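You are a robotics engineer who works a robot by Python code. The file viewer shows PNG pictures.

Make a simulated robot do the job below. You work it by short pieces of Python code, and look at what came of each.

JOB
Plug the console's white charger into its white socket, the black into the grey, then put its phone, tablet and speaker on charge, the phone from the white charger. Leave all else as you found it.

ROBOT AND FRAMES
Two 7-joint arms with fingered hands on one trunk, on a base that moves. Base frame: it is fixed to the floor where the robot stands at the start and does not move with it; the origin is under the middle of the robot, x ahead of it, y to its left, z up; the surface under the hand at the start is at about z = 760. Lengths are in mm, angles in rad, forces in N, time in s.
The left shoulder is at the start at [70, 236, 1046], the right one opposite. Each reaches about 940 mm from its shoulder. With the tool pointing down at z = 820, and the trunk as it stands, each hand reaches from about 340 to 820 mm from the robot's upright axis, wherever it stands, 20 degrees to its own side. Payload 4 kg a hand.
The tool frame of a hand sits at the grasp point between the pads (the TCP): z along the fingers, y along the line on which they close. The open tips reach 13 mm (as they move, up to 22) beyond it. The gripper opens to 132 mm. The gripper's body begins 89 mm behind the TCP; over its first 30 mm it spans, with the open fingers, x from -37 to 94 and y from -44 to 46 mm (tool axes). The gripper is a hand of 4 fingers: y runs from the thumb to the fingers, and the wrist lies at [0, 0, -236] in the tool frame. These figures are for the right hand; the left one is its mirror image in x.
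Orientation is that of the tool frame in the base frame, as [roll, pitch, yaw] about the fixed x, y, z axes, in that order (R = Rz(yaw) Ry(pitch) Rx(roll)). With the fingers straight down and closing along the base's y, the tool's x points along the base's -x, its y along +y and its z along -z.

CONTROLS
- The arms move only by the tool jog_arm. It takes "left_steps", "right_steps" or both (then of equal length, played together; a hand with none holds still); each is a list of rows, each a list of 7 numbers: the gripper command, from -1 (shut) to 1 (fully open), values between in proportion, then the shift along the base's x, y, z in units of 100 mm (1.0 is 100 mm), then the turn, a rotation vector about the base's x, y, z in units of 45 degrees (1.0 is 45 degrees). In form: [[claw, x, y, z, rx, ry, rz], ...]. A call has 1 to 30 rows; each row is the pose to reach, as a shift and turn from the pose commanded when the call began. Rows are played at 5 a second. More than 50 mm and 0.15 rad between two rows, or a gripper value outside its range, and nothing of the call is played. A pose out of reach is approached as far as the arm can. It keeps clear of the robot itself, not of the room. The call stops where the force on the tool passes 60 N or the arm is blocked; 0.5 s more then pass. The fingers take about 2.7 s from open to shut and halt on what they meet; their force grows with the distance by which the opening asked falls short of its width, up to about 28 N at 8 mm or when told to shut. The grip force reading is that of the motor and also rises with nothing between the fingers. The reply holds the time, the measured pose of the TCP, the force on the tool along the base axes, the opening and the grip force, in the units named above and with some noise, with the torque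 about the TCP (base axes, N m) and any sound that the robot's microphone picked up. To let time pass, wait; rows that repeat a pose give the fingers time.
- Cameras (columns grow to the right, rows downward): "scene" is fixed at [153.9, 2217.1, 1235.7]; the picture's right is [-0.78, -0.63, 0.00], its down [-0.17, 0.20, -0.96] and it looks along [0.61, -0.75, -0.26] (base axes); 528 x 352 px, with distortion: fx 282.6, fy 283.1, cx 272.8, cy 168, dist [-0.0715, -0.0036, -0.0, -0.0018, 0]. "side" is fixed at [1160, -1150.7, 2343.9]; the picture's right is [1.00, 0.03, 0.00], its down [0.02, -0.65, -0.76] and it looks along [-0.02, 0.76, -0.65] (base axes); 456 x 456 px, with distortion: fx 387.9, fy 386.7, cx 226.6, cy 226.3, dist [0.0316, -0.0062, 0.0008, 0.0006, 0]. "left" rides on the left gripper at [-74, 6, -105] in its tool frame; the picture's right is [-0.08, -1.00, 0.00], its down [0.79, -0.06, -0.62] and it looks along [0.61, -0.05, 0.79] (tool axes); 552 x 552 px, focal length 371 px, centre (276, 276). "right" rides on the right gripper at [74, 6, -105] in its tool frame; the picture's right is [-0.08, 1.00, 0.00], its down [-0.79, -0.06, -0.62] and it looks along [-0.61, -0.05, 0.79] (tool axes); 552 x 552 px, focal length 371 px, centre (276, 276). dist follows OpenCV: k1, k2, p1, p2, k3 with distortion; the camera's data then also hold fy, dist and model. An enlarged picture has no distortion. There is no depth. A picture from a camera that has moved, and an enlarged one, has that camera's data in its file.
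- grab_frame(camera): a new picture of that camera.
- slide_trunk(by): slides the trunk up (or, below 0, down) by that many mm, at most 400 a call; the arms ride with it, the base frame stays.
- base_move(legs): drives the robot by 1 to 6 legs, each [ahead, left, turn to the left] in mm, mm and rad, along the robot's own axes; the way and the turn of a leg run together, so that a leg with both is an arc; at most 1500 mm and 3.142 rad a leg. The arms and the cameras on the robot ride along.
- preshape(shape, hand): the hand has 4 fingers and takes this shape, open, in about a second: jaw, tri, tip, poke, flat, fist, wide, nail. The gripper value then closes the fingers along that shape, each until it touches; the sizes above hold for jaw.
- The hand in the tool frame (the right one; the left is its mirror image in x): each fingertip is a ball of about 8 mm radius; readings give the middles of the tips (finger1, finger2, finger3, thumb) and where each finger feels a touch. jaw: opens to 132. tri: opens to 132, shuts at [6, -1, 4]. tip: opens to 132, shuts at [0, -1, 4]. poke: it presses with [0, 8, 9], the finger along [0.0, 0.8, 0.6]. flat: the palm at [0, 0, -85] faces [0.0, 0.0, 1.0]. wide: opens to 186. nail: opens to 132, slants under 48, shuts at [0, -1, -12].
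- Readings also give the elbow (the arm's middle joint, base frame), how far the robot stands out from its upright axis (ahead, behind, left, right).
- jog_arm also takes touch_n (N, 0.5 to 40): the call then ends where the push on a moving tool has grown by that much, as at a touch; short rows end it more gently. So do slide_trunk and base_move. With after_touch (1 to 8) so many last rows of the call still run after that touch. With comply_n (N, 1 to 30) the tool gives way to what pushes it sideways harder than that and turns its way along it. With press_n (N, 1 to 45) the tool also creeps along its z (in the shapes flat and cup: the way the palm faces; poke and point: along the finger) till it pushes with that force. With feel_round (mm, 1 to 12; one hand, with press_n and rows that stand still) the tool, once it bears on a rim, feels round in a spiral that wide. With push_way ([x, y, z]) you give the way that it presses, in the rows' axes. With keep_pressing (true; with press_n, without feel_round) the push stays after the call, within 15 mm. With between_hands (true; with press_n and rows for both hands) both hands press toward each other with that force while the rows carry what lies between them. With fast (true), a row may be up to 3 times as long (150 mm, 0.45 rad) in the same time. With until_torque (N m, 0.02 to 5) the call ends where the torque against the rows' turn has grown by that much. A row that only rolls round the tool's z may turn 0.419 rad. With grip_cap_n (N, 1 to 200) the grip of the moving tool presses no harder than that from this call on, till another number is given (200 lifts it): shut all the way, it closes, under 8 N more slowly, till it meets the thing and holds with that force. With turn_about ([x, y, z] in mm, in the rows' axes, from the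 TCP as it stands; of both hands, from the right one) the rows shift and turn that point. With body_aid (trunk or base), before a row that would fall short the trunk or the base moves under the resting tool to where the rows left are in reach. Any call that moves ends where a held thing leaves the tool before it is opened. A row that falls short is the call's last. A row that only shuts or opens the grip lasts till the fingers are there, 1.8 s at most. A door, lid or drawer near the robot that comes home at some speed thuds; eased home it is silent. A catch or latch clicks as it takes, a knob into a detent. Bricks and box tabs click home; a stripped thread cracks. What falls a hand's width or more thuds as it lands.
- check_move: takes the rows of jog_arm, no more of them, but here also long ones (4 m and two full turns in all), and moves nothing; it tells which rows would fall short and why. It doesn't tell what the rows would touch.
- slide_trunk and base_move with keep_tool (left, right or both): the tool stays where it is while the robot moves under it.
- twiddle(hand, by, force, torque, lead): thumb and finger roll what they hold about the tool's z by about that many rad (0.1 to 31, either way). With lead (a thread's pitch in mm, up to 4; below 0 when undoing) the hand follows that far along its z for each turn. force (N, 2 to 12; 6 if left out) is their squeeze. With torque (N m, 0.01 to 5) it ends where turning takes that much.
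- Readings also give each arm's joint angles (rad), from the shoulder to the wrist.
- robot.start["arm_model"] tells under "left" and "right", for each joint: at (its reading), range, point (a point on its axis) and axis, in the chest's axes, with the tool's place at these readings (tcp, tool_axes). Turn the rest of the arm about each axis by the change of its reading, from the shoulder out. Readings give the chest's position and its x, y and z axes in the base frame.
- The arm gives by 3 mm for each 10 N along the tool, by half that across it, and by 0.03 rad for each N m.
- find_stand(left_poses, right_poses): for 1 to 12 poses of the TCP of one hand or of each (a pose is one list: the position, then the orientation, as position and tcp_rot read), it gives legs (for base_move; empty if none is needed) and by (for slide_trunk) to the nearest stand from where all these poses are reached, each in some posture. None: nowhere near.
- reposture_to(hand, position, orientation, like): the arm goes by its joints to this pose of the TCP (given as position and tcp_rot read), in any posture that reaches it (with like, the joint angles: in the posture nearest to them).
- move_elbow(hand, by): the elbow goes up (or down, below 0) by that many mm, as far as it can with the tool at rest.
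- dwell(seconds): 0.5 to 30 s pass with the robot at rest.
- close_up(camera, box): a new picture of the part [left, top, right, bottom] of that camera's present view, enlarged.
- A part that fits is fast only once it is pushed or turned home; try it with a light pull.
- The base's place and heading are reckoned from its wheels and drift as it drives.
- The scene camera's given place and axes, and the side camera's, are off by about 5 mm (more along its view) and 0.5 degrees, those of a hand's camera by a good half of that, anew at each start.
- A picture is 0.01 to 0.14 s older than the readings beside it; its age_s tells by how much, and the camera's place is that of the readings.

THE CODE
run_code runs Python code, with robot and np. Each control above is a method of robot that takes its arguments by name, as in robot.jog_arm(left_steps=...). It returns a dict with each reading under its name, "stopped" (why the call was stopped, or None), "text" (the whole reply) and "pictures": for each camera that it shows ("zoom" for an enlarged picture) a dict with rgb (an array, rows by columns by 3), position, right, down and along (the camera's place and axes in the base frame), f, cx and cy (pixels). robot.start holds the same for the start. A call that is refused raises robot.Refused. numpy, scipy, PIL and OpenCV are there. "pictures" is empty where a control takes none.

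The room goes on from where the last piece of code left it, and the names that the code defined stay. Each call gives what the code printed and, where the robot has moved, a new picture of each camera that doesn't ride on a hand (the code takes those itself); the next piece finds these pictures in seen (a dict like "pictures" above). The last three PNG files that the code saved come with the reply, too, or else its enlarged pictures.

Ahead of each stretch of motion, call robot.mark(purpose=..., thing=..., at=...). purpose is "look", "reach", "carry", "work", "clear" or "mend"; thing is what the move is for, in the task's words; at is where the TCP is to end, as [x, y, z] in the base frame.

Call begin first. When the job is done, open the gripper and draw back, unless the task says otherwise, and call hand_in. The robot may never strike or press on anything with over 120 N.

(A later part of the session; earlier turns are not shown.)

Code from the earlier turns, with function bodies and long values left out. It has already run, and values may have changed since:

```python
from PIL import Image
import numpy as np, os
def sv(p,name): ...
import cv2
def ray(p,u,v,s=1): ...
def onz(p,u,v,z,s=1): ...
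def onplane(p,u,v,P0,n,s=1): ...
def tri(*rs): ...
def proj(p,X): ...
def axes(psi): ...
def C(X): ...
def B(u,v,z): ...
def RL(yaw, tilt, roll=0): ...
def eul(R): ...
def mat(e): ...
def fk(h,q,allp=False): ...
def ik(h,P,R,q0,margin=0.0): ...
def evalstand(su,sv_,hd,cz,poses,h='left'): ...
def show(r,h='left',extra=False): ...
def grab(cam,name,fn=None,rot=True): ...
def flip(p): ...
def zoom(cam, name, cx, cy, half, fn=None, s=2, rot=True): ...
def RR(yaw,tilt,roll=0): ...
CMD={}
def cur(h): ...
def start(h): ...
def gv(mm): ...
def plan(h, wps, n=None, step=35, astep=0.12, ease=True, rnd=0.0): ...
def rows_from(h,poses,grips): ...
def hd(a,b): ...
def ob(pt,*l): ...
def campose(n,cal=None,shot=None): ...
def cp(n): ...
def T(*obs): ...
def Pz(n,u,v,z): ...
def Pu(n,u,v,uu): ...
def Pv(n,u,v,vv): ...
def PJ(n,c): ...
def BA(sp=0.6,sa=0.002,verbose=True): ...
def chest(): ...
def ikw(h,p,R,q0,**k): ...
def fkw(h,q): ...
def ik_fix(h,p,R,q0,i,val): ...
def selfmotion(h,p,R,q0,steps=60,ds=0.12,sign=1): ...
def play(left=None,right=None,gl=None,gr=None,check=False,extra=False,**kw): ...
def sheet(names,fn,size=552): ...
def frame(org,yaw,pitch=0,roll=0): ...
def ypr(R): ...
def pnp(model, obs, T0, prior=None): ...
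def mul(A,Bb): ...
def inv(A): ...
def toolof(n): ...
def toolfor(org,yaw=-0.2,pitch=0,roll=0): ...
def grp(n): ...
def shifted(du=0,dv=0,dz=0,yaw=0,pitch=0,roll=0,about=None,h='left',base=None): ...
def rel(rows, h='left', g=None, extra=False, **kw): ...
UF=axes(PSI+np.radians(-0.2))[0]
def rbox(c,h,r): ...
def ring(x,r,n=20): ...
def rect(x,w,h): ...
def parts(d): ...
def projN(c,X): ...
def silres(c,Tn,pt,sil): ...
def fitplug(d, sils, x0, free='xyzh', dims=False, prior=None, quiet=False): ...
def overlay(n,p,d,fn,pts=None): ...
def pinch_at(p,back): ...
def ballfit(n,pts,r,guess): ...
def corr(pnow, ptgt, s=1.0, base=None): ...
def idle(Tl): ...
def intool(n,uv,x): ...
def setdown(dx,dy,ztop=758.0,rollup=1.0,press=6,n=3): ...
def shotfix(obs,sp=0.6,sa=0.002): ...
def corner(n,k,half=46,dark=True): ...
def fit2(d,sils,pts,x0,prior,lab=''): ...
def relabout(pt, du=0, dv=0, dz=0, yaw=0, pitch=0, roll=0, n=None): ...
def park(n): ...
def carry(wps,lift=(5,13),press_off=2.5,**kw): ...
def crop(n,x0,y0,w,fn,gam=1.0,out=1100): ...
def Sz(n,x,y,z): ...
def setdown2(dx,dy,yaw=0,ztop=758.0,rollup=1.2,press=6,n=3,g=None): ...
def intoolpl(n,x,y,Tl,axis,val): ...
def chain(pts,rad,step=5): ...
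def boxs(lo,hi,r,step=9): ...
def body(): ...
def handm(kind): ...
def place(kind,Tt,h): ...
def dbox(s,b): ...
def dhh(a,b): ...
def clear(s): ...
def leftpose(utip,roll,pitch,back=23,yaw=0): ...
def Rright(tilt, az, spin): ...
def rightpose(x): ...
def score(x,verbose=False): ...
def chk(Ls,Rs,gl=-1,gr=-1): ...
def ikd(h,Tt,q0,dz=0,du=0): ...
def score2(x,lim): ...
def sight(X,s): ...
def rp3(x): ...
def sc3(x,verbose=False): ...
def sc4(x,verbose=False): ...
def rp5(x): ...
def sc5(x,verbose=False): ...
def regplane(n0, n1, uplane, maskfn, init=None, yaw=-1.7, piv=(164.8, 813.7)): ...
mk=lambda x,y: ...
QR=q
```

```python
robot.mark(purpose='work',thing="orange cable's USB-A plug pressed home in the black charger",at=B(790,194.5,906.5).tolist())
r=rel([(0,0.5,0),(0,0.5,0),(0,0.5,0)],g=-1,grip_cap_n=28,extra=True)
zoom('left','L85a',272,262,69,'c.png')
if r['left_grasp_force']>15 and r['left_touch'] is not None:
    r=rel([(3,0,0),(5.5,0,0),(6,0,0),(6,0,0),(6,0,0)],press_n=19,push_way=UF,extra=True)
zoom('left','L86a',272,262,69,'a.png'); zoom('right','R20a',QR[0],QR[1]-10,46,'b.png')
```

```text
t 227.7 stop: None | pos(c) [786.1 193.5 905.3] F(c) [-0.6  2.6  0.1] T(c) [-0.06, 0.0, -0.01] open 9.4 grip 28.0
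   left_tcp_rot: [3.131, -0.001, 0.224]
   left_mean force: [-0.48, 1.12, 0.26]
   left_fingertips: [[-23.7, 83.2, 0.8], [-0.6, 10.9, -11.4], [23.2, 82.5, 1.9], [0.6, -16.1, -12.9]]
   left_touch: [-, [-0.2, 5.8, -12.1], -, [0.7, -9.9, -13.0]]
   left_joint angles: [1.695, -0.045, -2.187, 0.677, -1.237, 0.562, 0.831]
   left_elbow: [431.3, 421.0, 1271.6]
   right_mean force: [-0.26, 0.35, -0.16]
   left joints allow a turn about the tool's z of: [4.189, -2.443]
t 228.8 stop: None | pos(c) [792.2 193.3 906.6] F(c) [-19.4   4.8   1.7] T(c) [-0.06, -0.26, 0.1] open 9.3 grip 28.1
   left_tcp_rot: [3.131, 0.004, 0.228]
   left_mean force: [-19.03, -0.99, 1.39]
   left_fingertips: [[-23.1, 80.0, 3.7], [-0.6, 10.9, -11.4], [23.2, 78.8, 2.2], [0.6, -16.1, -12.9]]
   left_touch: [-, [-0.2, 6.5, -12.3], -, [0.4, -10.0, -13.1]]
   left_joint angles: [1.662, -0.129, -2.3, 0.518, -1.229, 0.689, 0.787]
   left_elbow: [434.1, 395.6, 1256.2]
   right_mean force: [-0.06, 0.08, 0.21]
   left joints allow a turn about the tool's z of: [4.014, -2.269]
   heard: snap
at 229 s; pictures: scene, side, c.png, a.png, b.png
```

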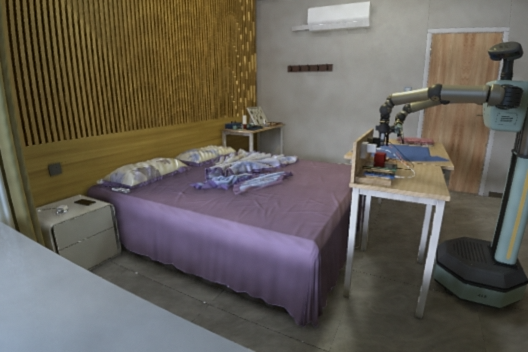

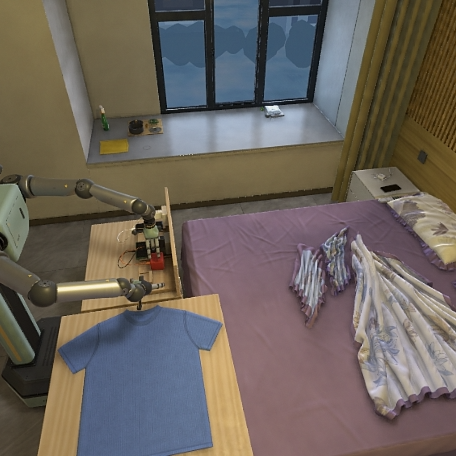

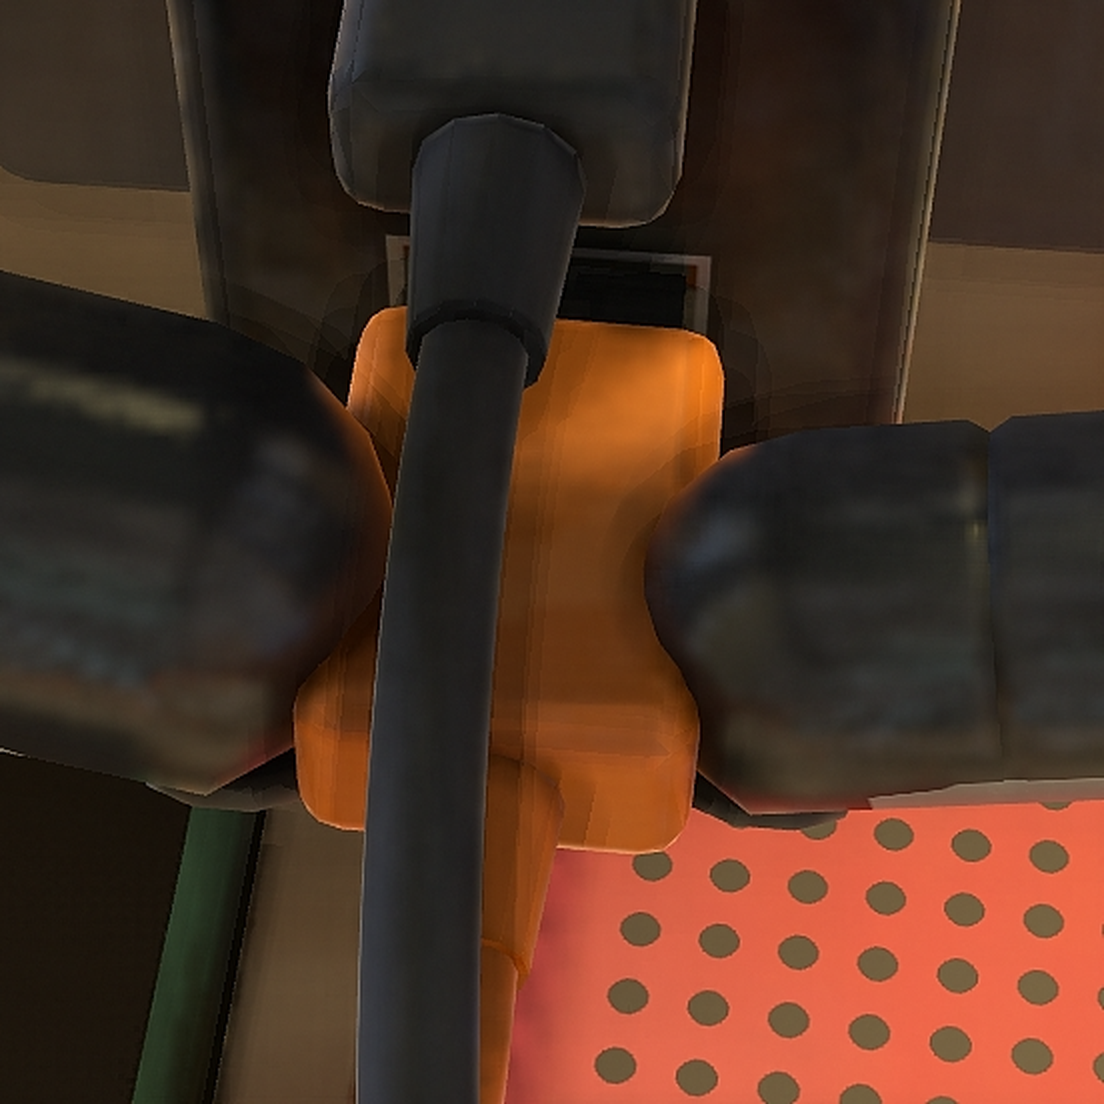

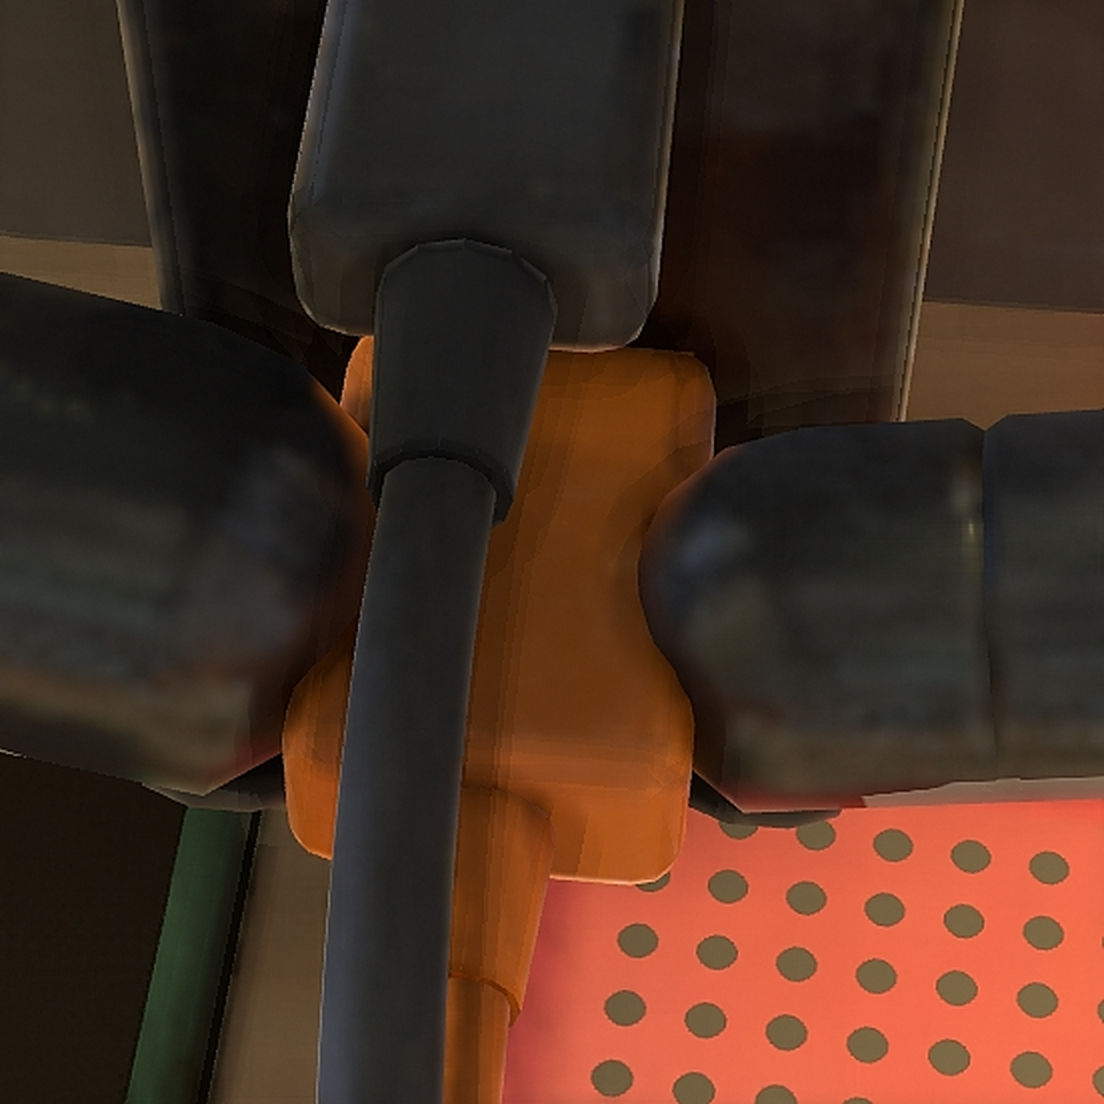

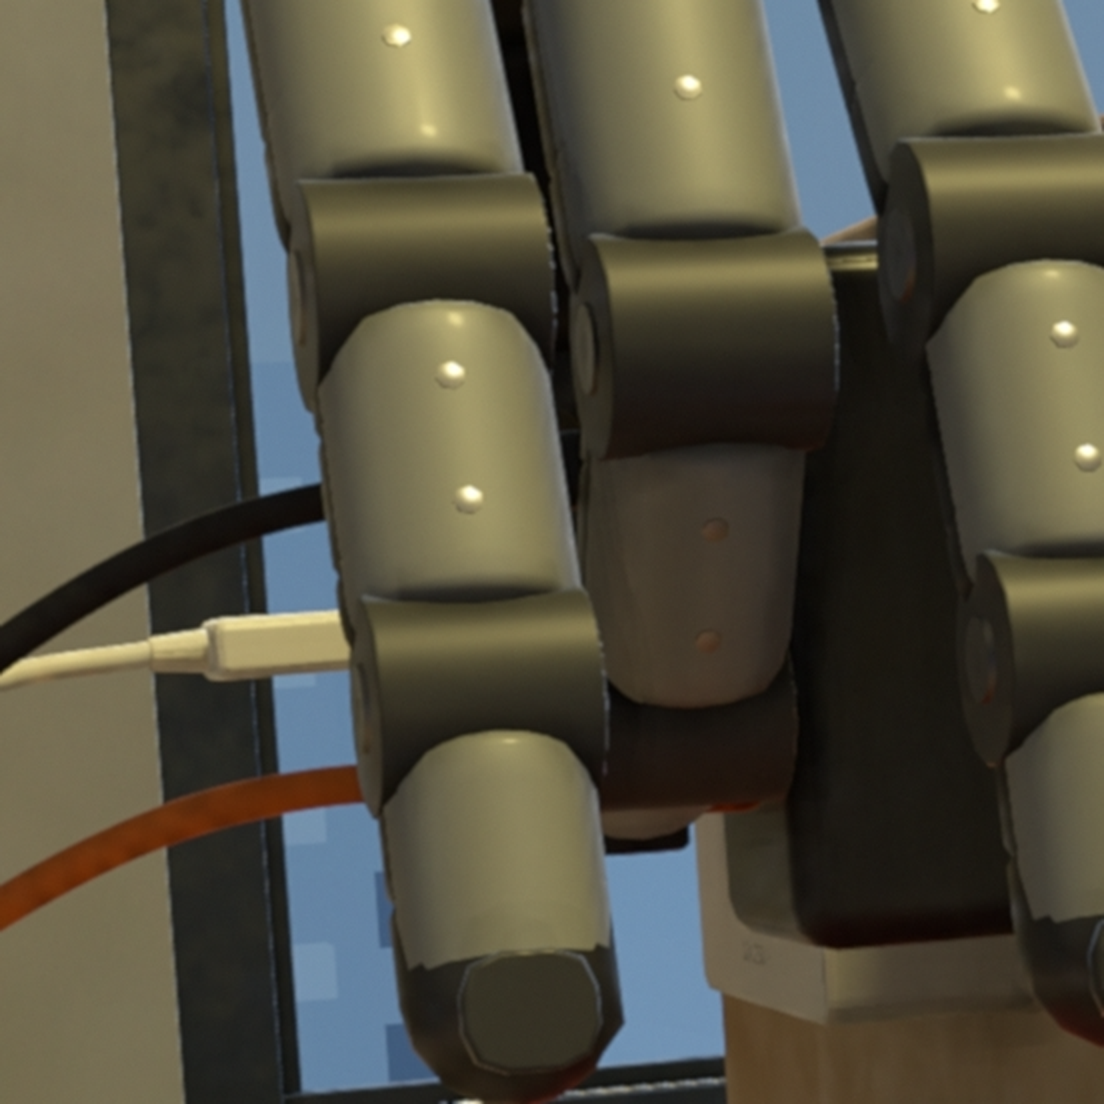

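```python
robot.mark(purpose='clear',thing="black charger and its two plugs",at=B(600,300,1030).tolist())
r=rel([(-9,0.8,0.3),(-9,0.8,0.3),(-10,1,12),(-11,1,35),(-14,1,60)],g=[-1,gv(32),gv(32),gv(32),gv(32)])
zoom('right','R21a',QR[0],QR[1]-10,46,'a.png'); zoom('left','L87a',272,330,90,'b.png')
```

```text
t 231.5 stop: None | pos(c) [784.2 195.3 965.8] F(c) [0.3 0.5 0.7] T(c) [-0.02, 0.01, 0.02] open 32.2 grip 0.0
   left joints allow a turn about the tool's z of: [4.189, -2.269]
at 231 s; pictures: scene, side, a.png, b.png
```

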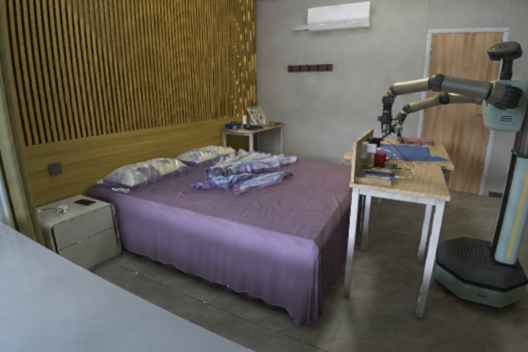

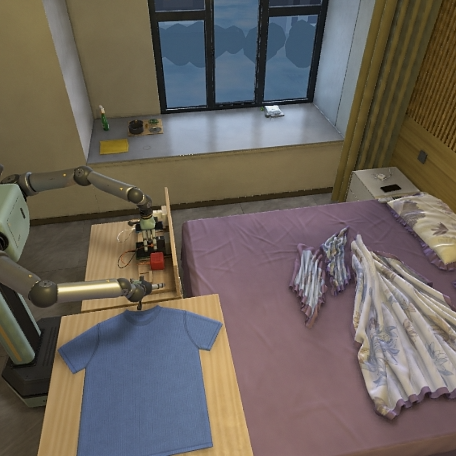

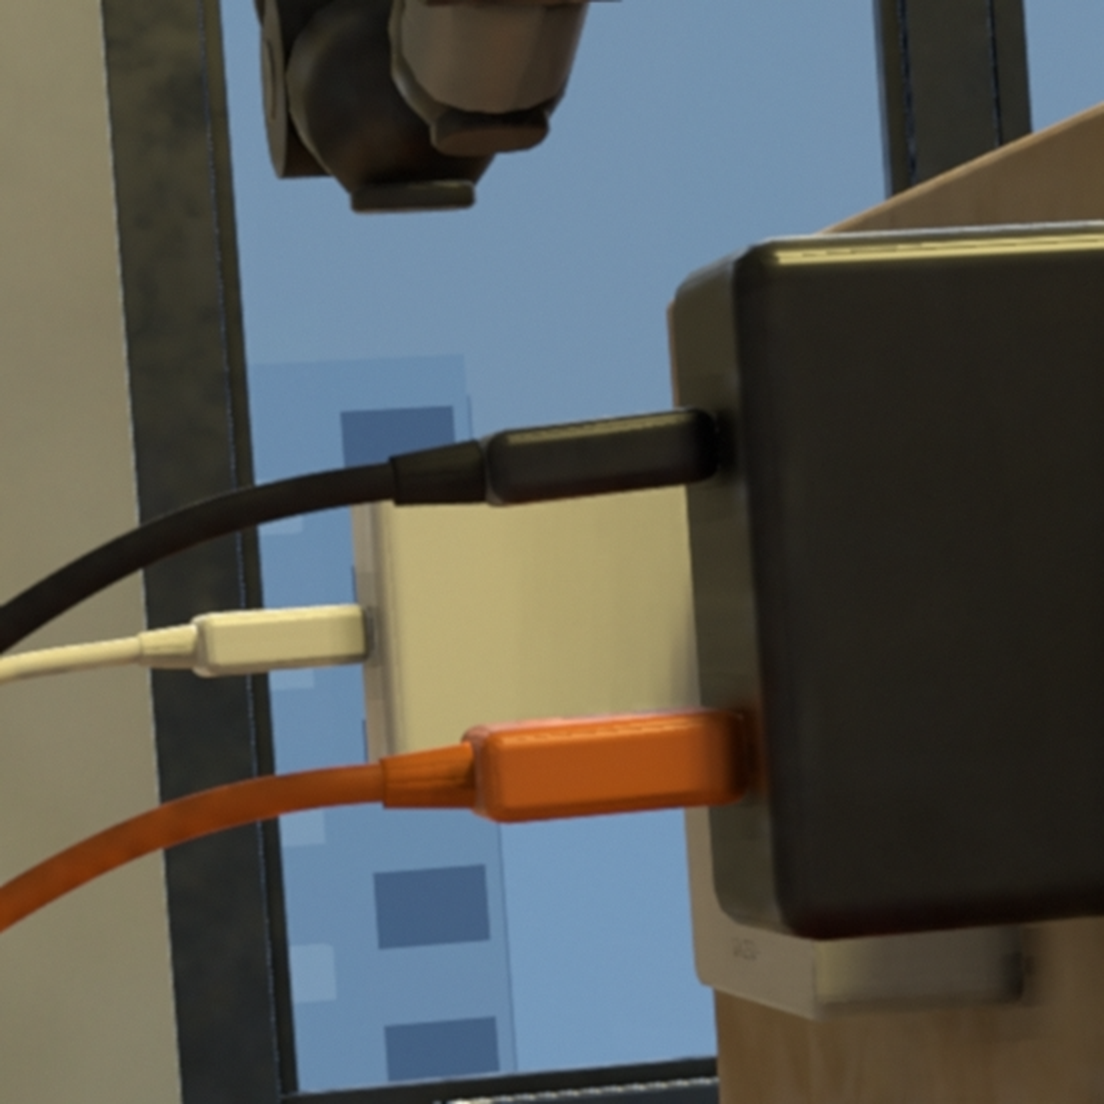

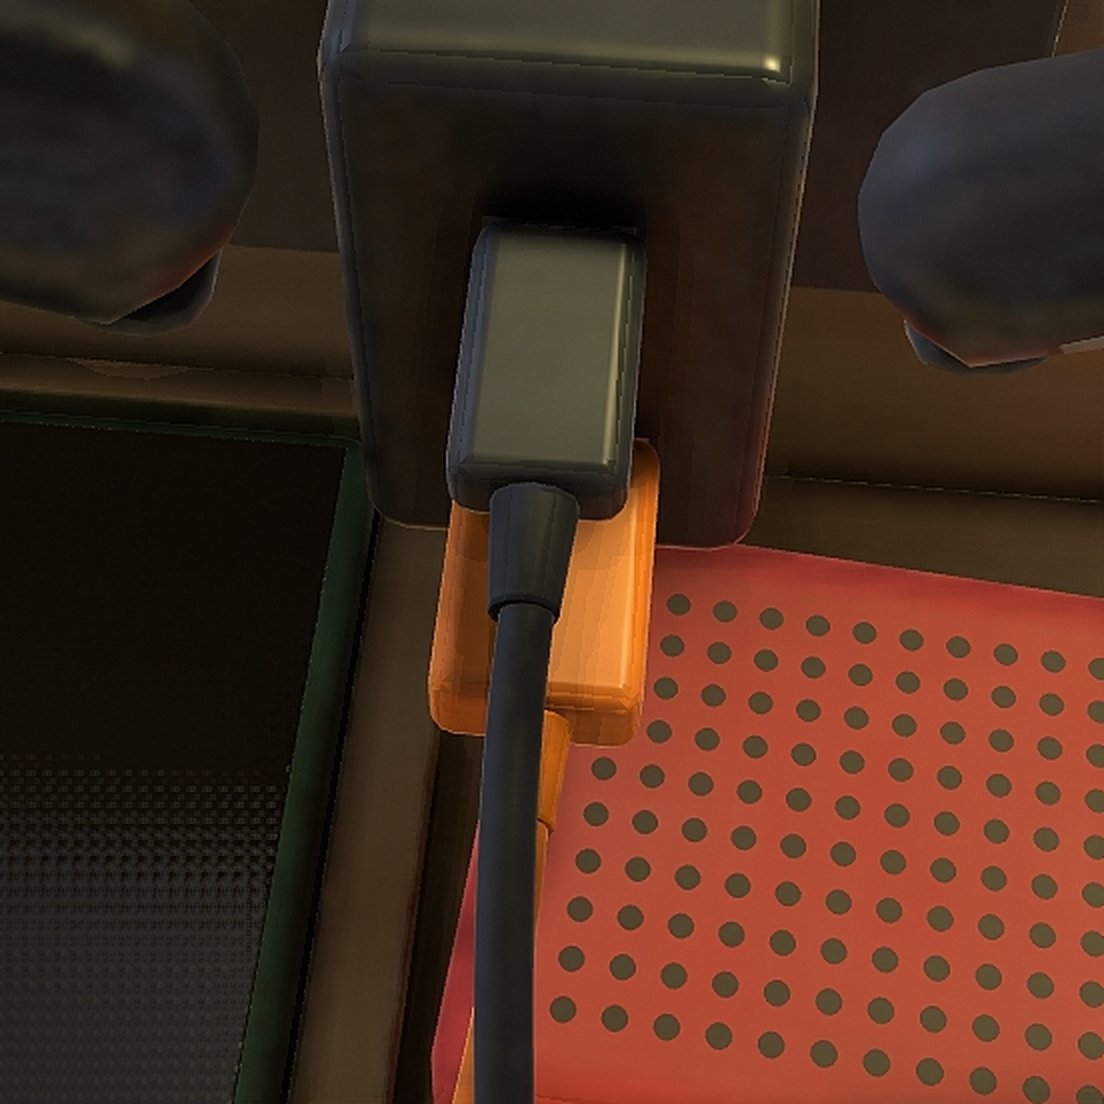

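```python
ims=[]
for nm,X,hf in (('wA',(803,435,931.5),12),('oA',(803,195,917),19),('kC',(803,195,945),19),('bar',(767,165,813.7),20),('tC',(683,295.6,796.7),16),('pC',(684,495.7,796.5),11)):
    q=PJ('R10',X); p=zoom('right','R22'+nm,q[0],q[1],hf,s=1); a=(255*(p['rgb']/255.)**0.6).astype(np.uint8); a=np.ascontiguousarray(a)
    d=np.linalg.norm(B(*X)-p['position']); cv2.putText(a,'%s %.1f px/mm'%(nm,p['f']/d),(8,24),0,0.7,(0,255,0),2); ims.append(a)
Image.fromarray(np.vstack([np.hstack(ims[:2]),np.hstack(ims[2:4])])).save('a.png'); Image.fromarray(np.hstack(ims[4:])).save('b.png')
```

```text
at 231 s; pictures: a.png, b.png
```

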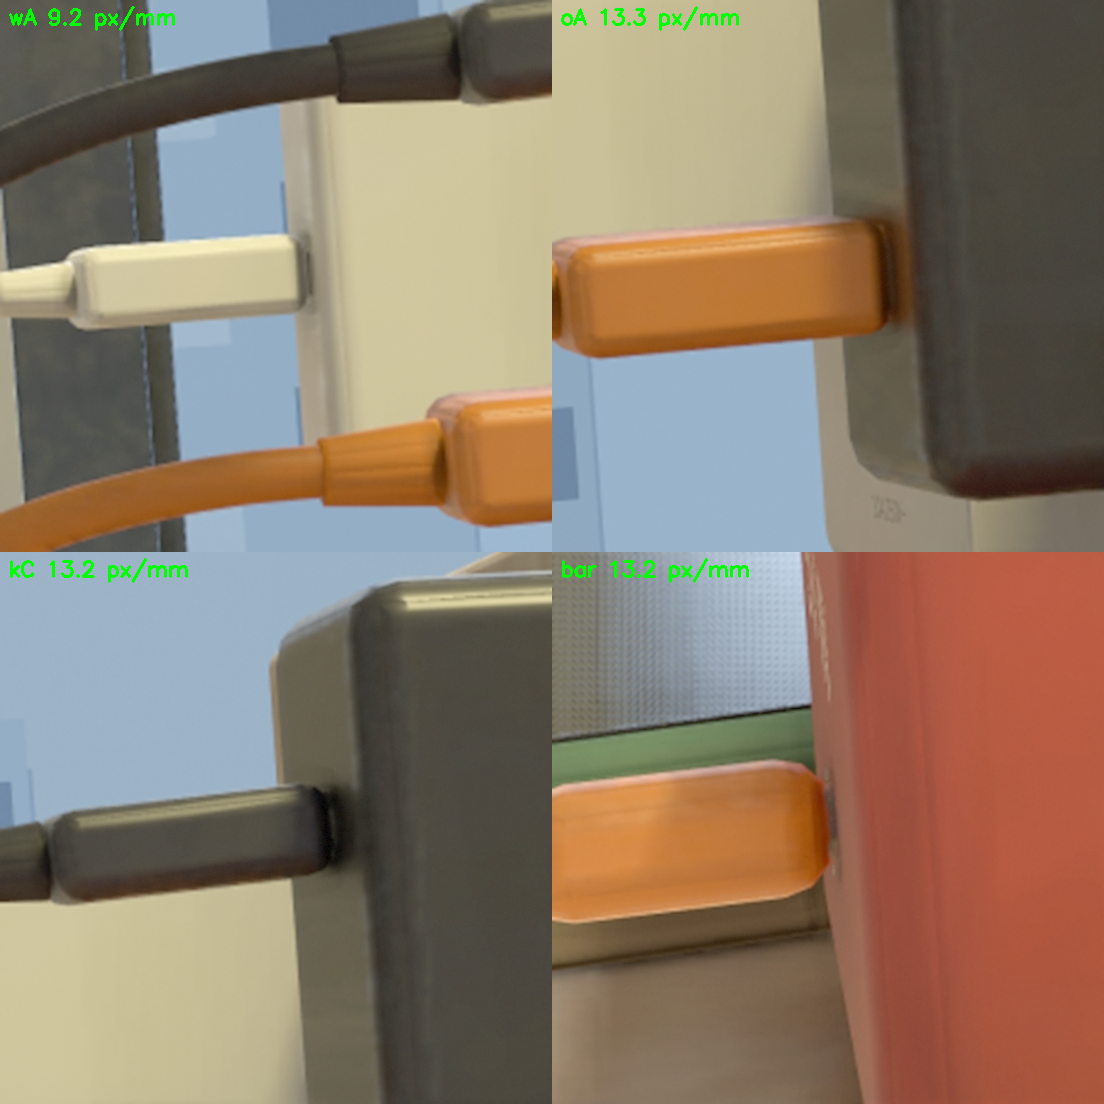

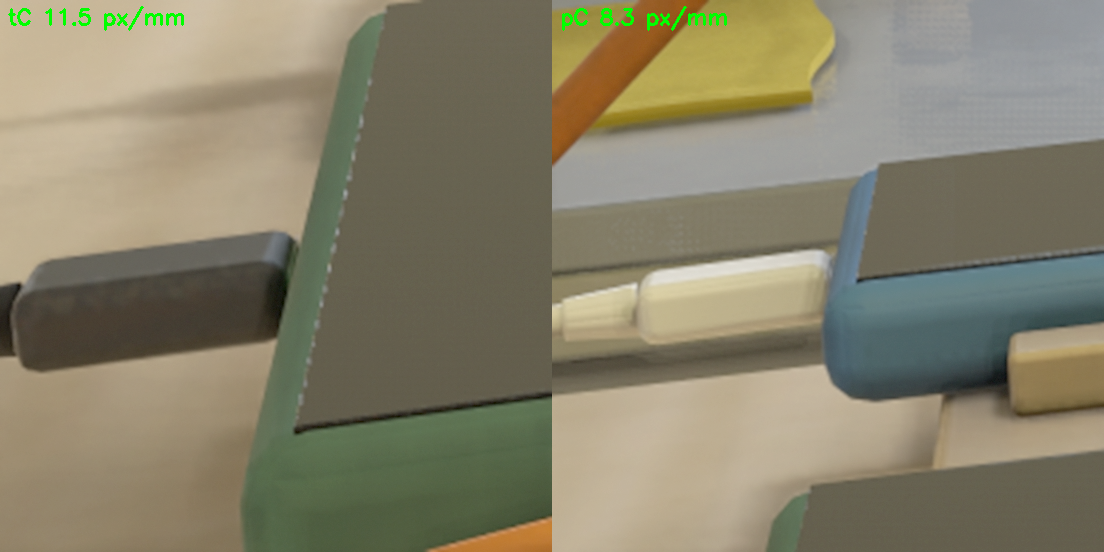

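```python
CMD.pop('left',None)
tg=(B(788,434.4,922),RL(0,0,-0.6))
pl=plan('left',[(B(772,225,988),RL(0,0)),(B(778,415,985),RL(0,0)),(B(787,434.4,955),RL(0,0,-0.6)),tg],rnd=0.8,step=34)
print(len(pl),min(clear(place('nailopen',p,'left'))['charger'] for p in pl))
robot.mark(purpose='reach',thing="white cable's USB-A plug (to press it fully home)",at=tg[0].tolist())
r=play(pl,gl=gv(29))
zoom('left','L88a',272,262,69,'a.png'); q=PJ('R10',(795,435,931.5)); zoom('right','R23a',q[0],q[1],30,'b.png')
```

```text
11 28.6
t 234.7 stop: None | pos(c) [786.7 433.3 923. ] F(c) [-0.6  0.2  0.5] T(c) [0.01, -0.0, 0.01] open 29.1 grip 0.1
   left joints allow a turn about the tool's z of: [3.665, -2.618]
   off aim [-1.3 -1.1  1. ] [-0.24, 0.06, 0.02]
at 235 s; pictures: scene, side, a.png, b.png
```

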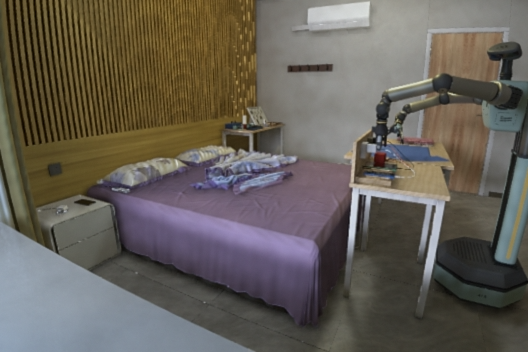

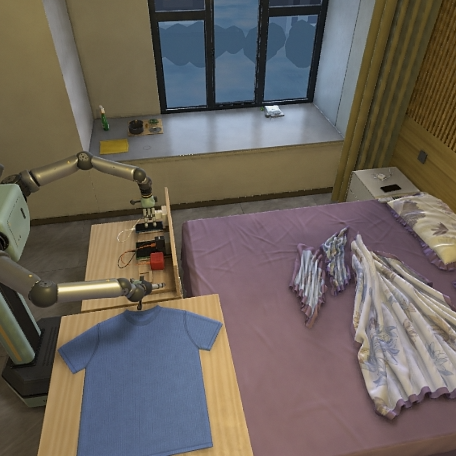

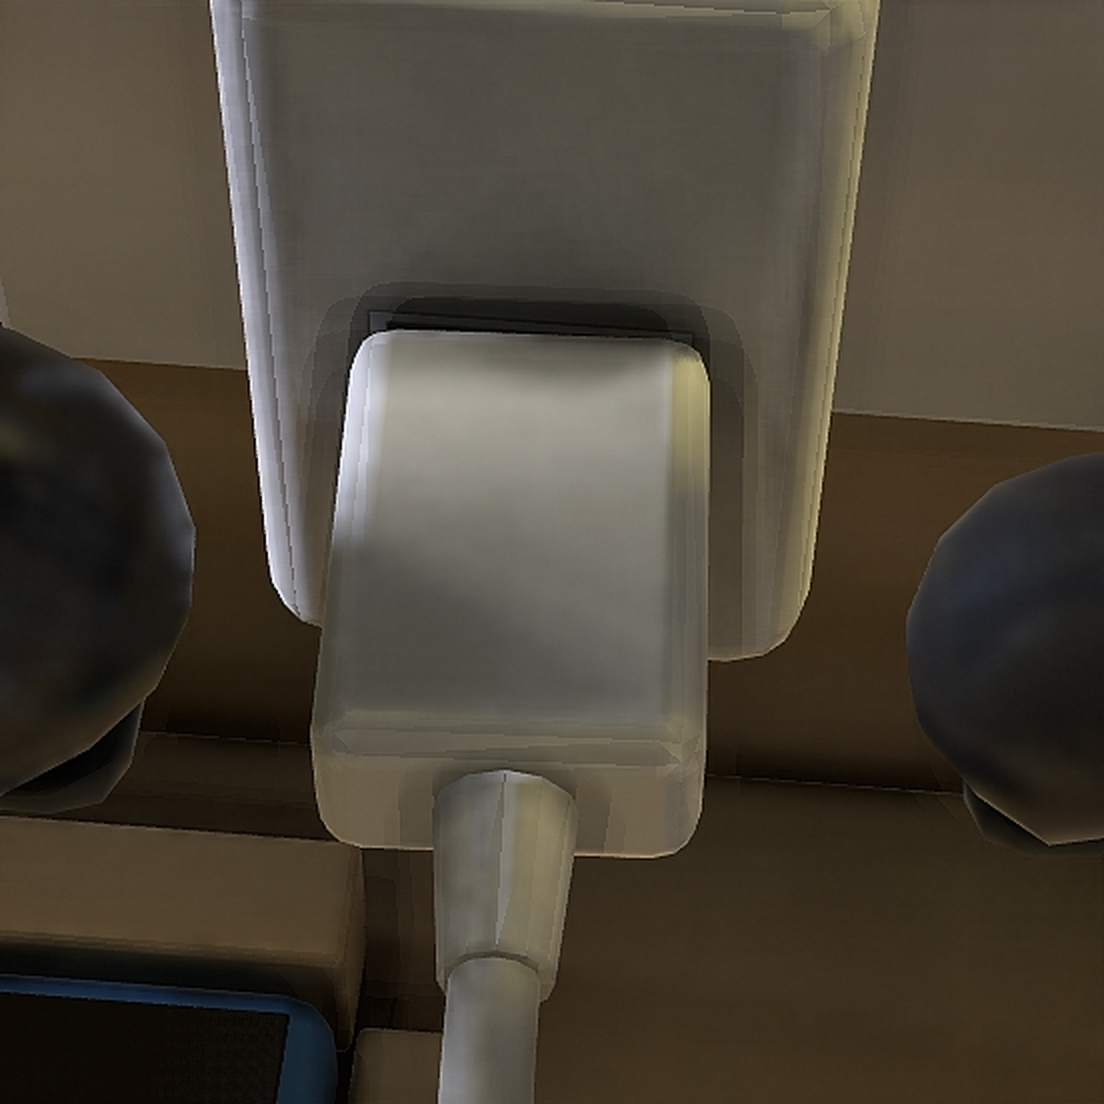

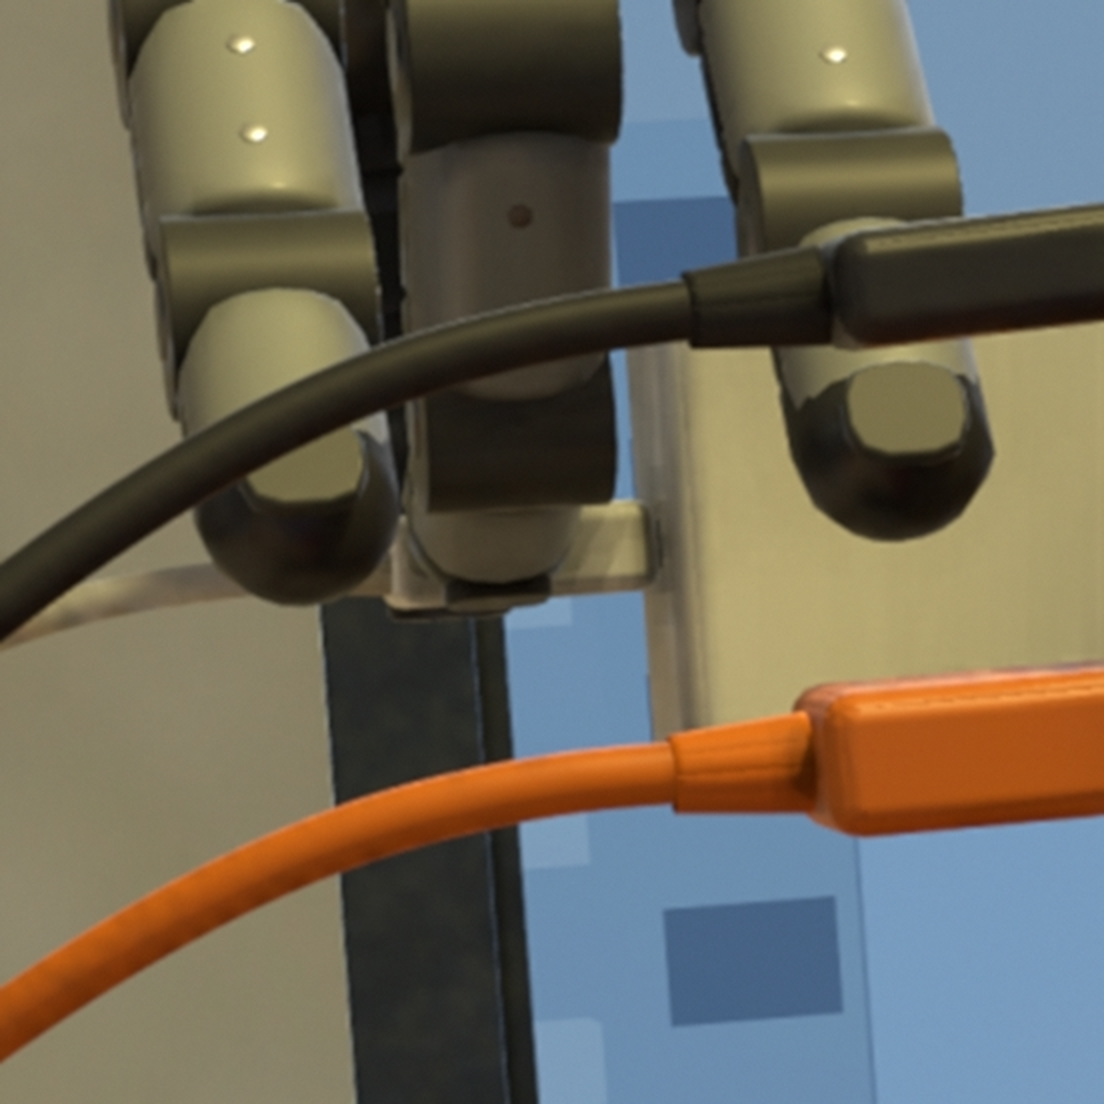

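```python
robot.mark(purpose='work',thing='white cable USB-A plug in the white charger',at=[float(x) for x in B(789,433.3,922)])
r=rel([(0,0,-1)]*3,g=-1,grip_cap_n=28)
r=rel([(3,0,0),(5,0,0),(5,0,0),(5,0,0)],press_n=19,push_way=UF)
zoom('left','L89a',272,262,69,'a.png')
```

```text
t 235.9 stop: None | pos(c) [787.3 433.6 921.4] F(c) [-0.2 -0.2  0.1] T(c) [0.0, 0.0, 0.01] open 11.5 grip 28.5
   left_mean force: [-0.21, -0.08, 0.33]
   left_touch: [-, [-0.1, 5.7, -10.8], -, [-0.1, -9.6, -11.6]]
   right_mean force: [0.25, 0.2, -0.05]
   left joints allow a turn about the tool's z of: [3.665, -2.618]
t 237.2 stop: None | pos(c) [790.6 435.4 921.9] F(c) [-22.4   0.6   2.2] T(c) [0.01, -0.28, 0.01] open 10.1 grip 27.9
   left_mean force: [-20.42, -4.11, 1.21]
   left_touch: [-, [0.3, 7.2, -11.5], -, [0.2, -8.9, -12.3]]
   right_mean force: [0.26, -0.26, 0.22]
   left joints allow a turn about the tool's z of: [3.665, -2.618]
at 237 s; pictures: scene, side, a.png
```

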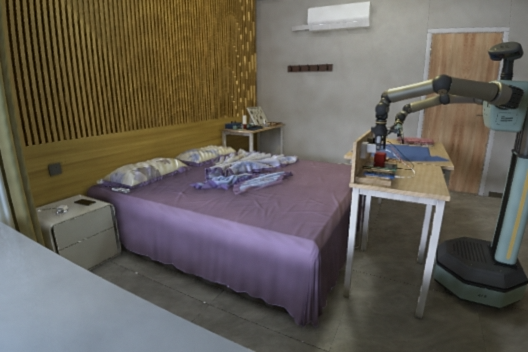

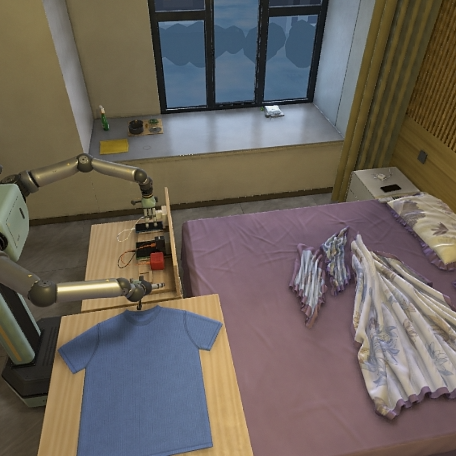

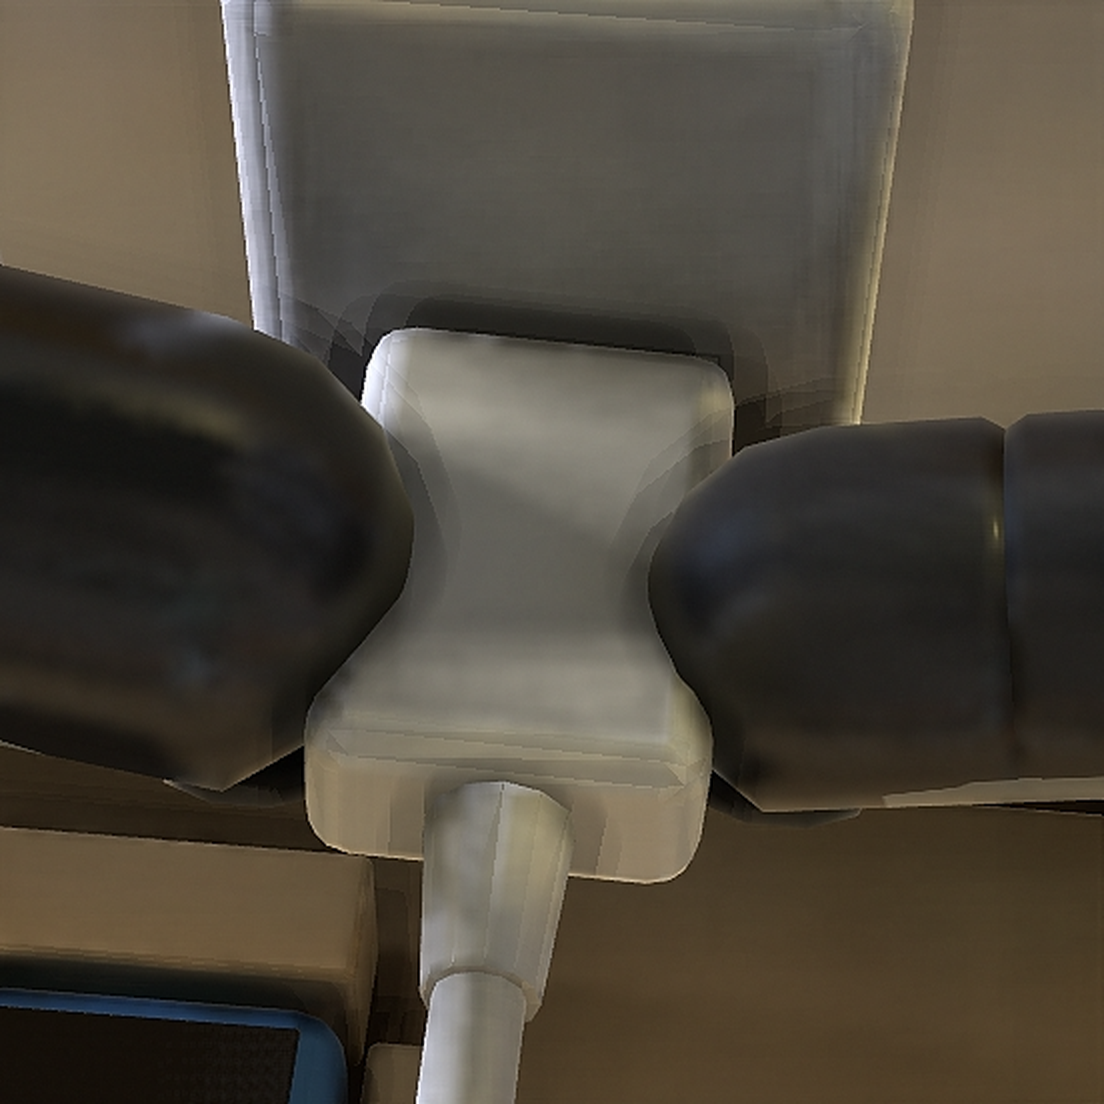

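```python
robot.mark(purpose='clear',thing='white cable USB-A plug',at=[float(x) for x in B(778,433,967)])
r=rel([(-5,0,0),(-6,0,0),(-9,0,12),(-14,0,45)],g=[-1,gv(32),gv(32),gv(32)])
zoom('left','L90a',272,330,110,'a.png')
import inspect
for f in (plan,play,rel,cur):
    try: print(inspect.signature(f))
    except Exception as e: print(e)
print(CMD.keys())
```

```text
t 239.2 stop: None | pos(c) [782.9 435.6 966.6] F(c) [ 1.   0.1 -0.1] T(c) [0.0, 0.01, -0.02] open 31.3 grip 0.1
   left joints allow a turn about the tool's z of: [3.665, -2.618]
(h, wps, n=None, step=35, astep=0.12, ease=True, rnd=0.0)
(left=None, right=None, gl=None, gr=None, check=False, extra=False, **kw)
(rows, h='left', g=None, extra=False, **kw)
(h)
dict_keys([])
at 239 s; pictures: scene, side, a.png
```

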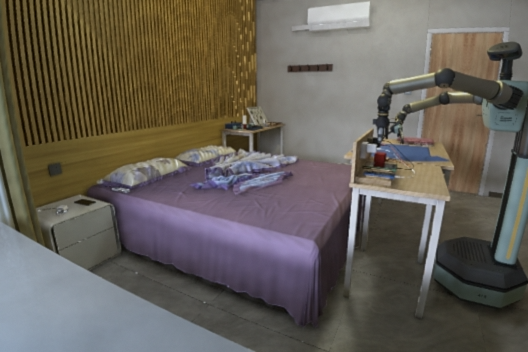

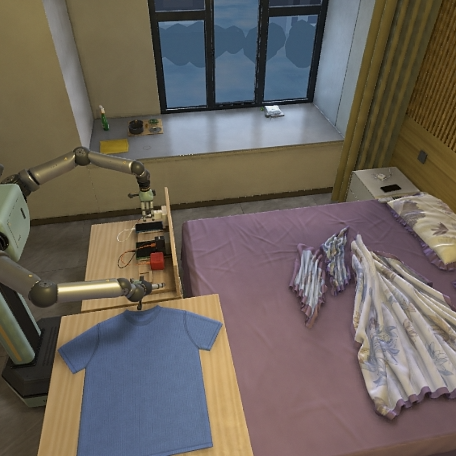

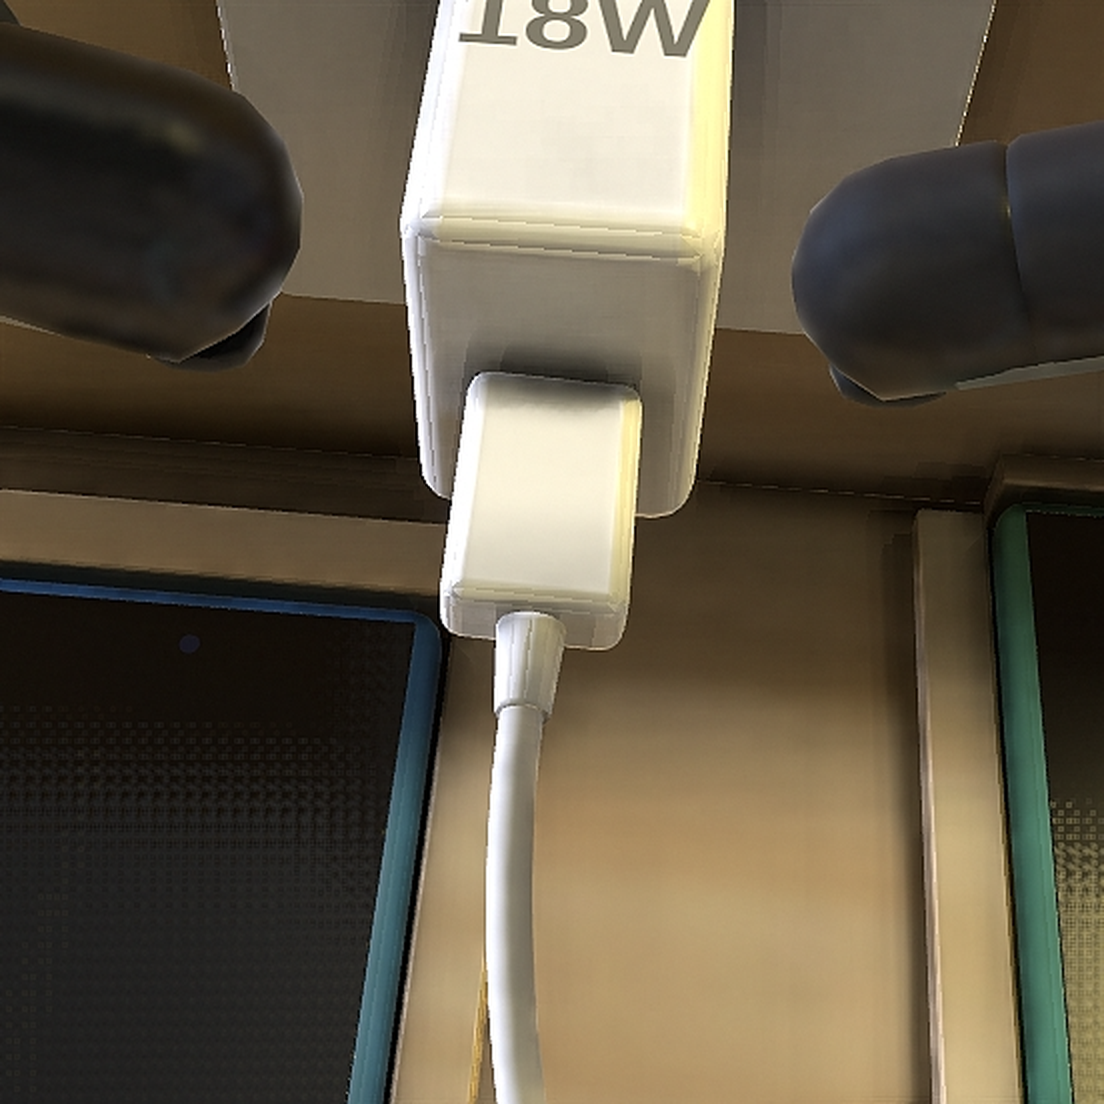

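```python
pl,Rl=cur('left'); pr,Rr=cur('right')
print(C(pl),np.round(Rl,2)); print(C(pr),np.round(Rr,2)); print(pl,pr)
print(np.round(RL(0,10),2))
PL=plan('left',[(B(600,330,1030),RL(0,10))],n=9)
PR=plan('right',[(pr+B(-110,-40,60)-B(0,0,0),Rr)],n=9)
print(len(PL),len(PR))
o=play(PL,PR,gl=1,gr=1,check=True)
print(o if not isinstance(o,dict) else o.get('text'))
```

```text
[782.9 435.6 966.6] [[ 1.   0.2  0. ]
 [ 0.2 -1.  -0. ]
 [-0.   0.  -1. ]]
[749.6 -78.4 913.9] [[ 0.  -1.  -0. ]
 [-0.7 -0.   0.8]
 [-0.8  0.  -0.7]]
[668.  597.1 966.6] [748.5  88.3 913.9]
[[ 1.   0.2  0.2]
 [ 0.2 -1.   0. ]
 [ 0.2  0.  -1. ]]
9 9
CHECK: ok
every row is in reach
left fingertips at the last pose, as now bent (base frame): [[512.0, 347.0, 1037.0], [517.0, 429.0, 1040.0], [556.0, 358.0, 1045.0], [506.0, 478.0, 1041.0]]
right fingertips at the last pose, as now bent (base frame): [[577.0, 13.0, 952.0], [577.0, 27.0, 970.0], [577.0, 43.0, 987.0], [727.0, 29.0, 971.0]]
at 239 s; pictures: scene, side
```

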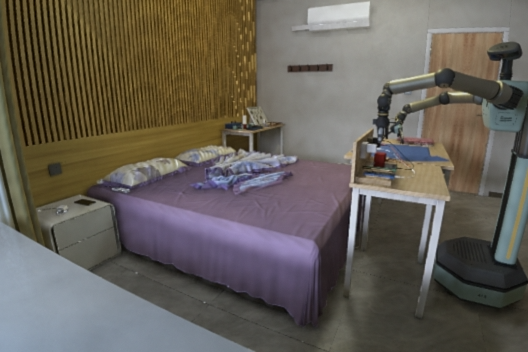

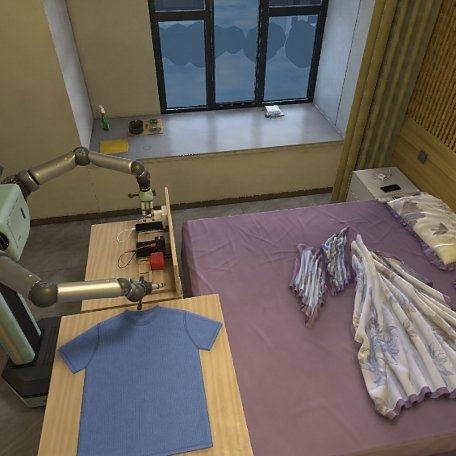

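```python
robot.mark(purpose='clear',thing='console',at=[float(x) for x in B(600,330,1030)])
r=play(PL,PR,gl=1,gr=1)
from PIL import Image
a=robot.grab_frame(camera='left')['pictures']['left']['rgb']
b=robot.grab_frame(camera='right')['pictures']['right']['rgb']
Image.fromarray(np.asarray(a).astype(np.uint8)).resize((1104,1104),Image.LANCZOS).save('b.png')
Image.fromarray(np.asarray(b).astype(np.uint8)).resize((1104,1104),Image.LANCZOS).save('c.png')
zoom('side','SDfin',135,258,48,'a.png')
```

```text
t 242.1 stop: None | pos(c) [ 600.9  328.2 1030.7] F(c) [-0.6 -0.3 -0.3] T(c) [0.01, 0.03, -0.02] open 131.2 grip 0.1
   left joints allow a turn about the tool's z of: [4.363, -1.571]
   right joints allow a turn about the tool's z of: [3.84, -2.443]
   off aim [ 0.9 -1.8  0.7] [0.2, 0.03, -0.06]
t 242.1 stop: None | pos(c) [ 638.8 -119.7  972.9] F(c) [-0.8  1.3  0.5] T(c) [0.02, -0.02, -0.01] open 131.7 grip 0.0
   left joints allow a turn about the tool's z of: [4.363, -1.571]
   right joints allow a turn about the tool's z of: [3.84, -2.443]
   off aim [-0.8 -1.3 -1. ] [0.01, 0.04, 0.04]
at 242 s; pictures: scene, side, b.png, c.png, a.png
```

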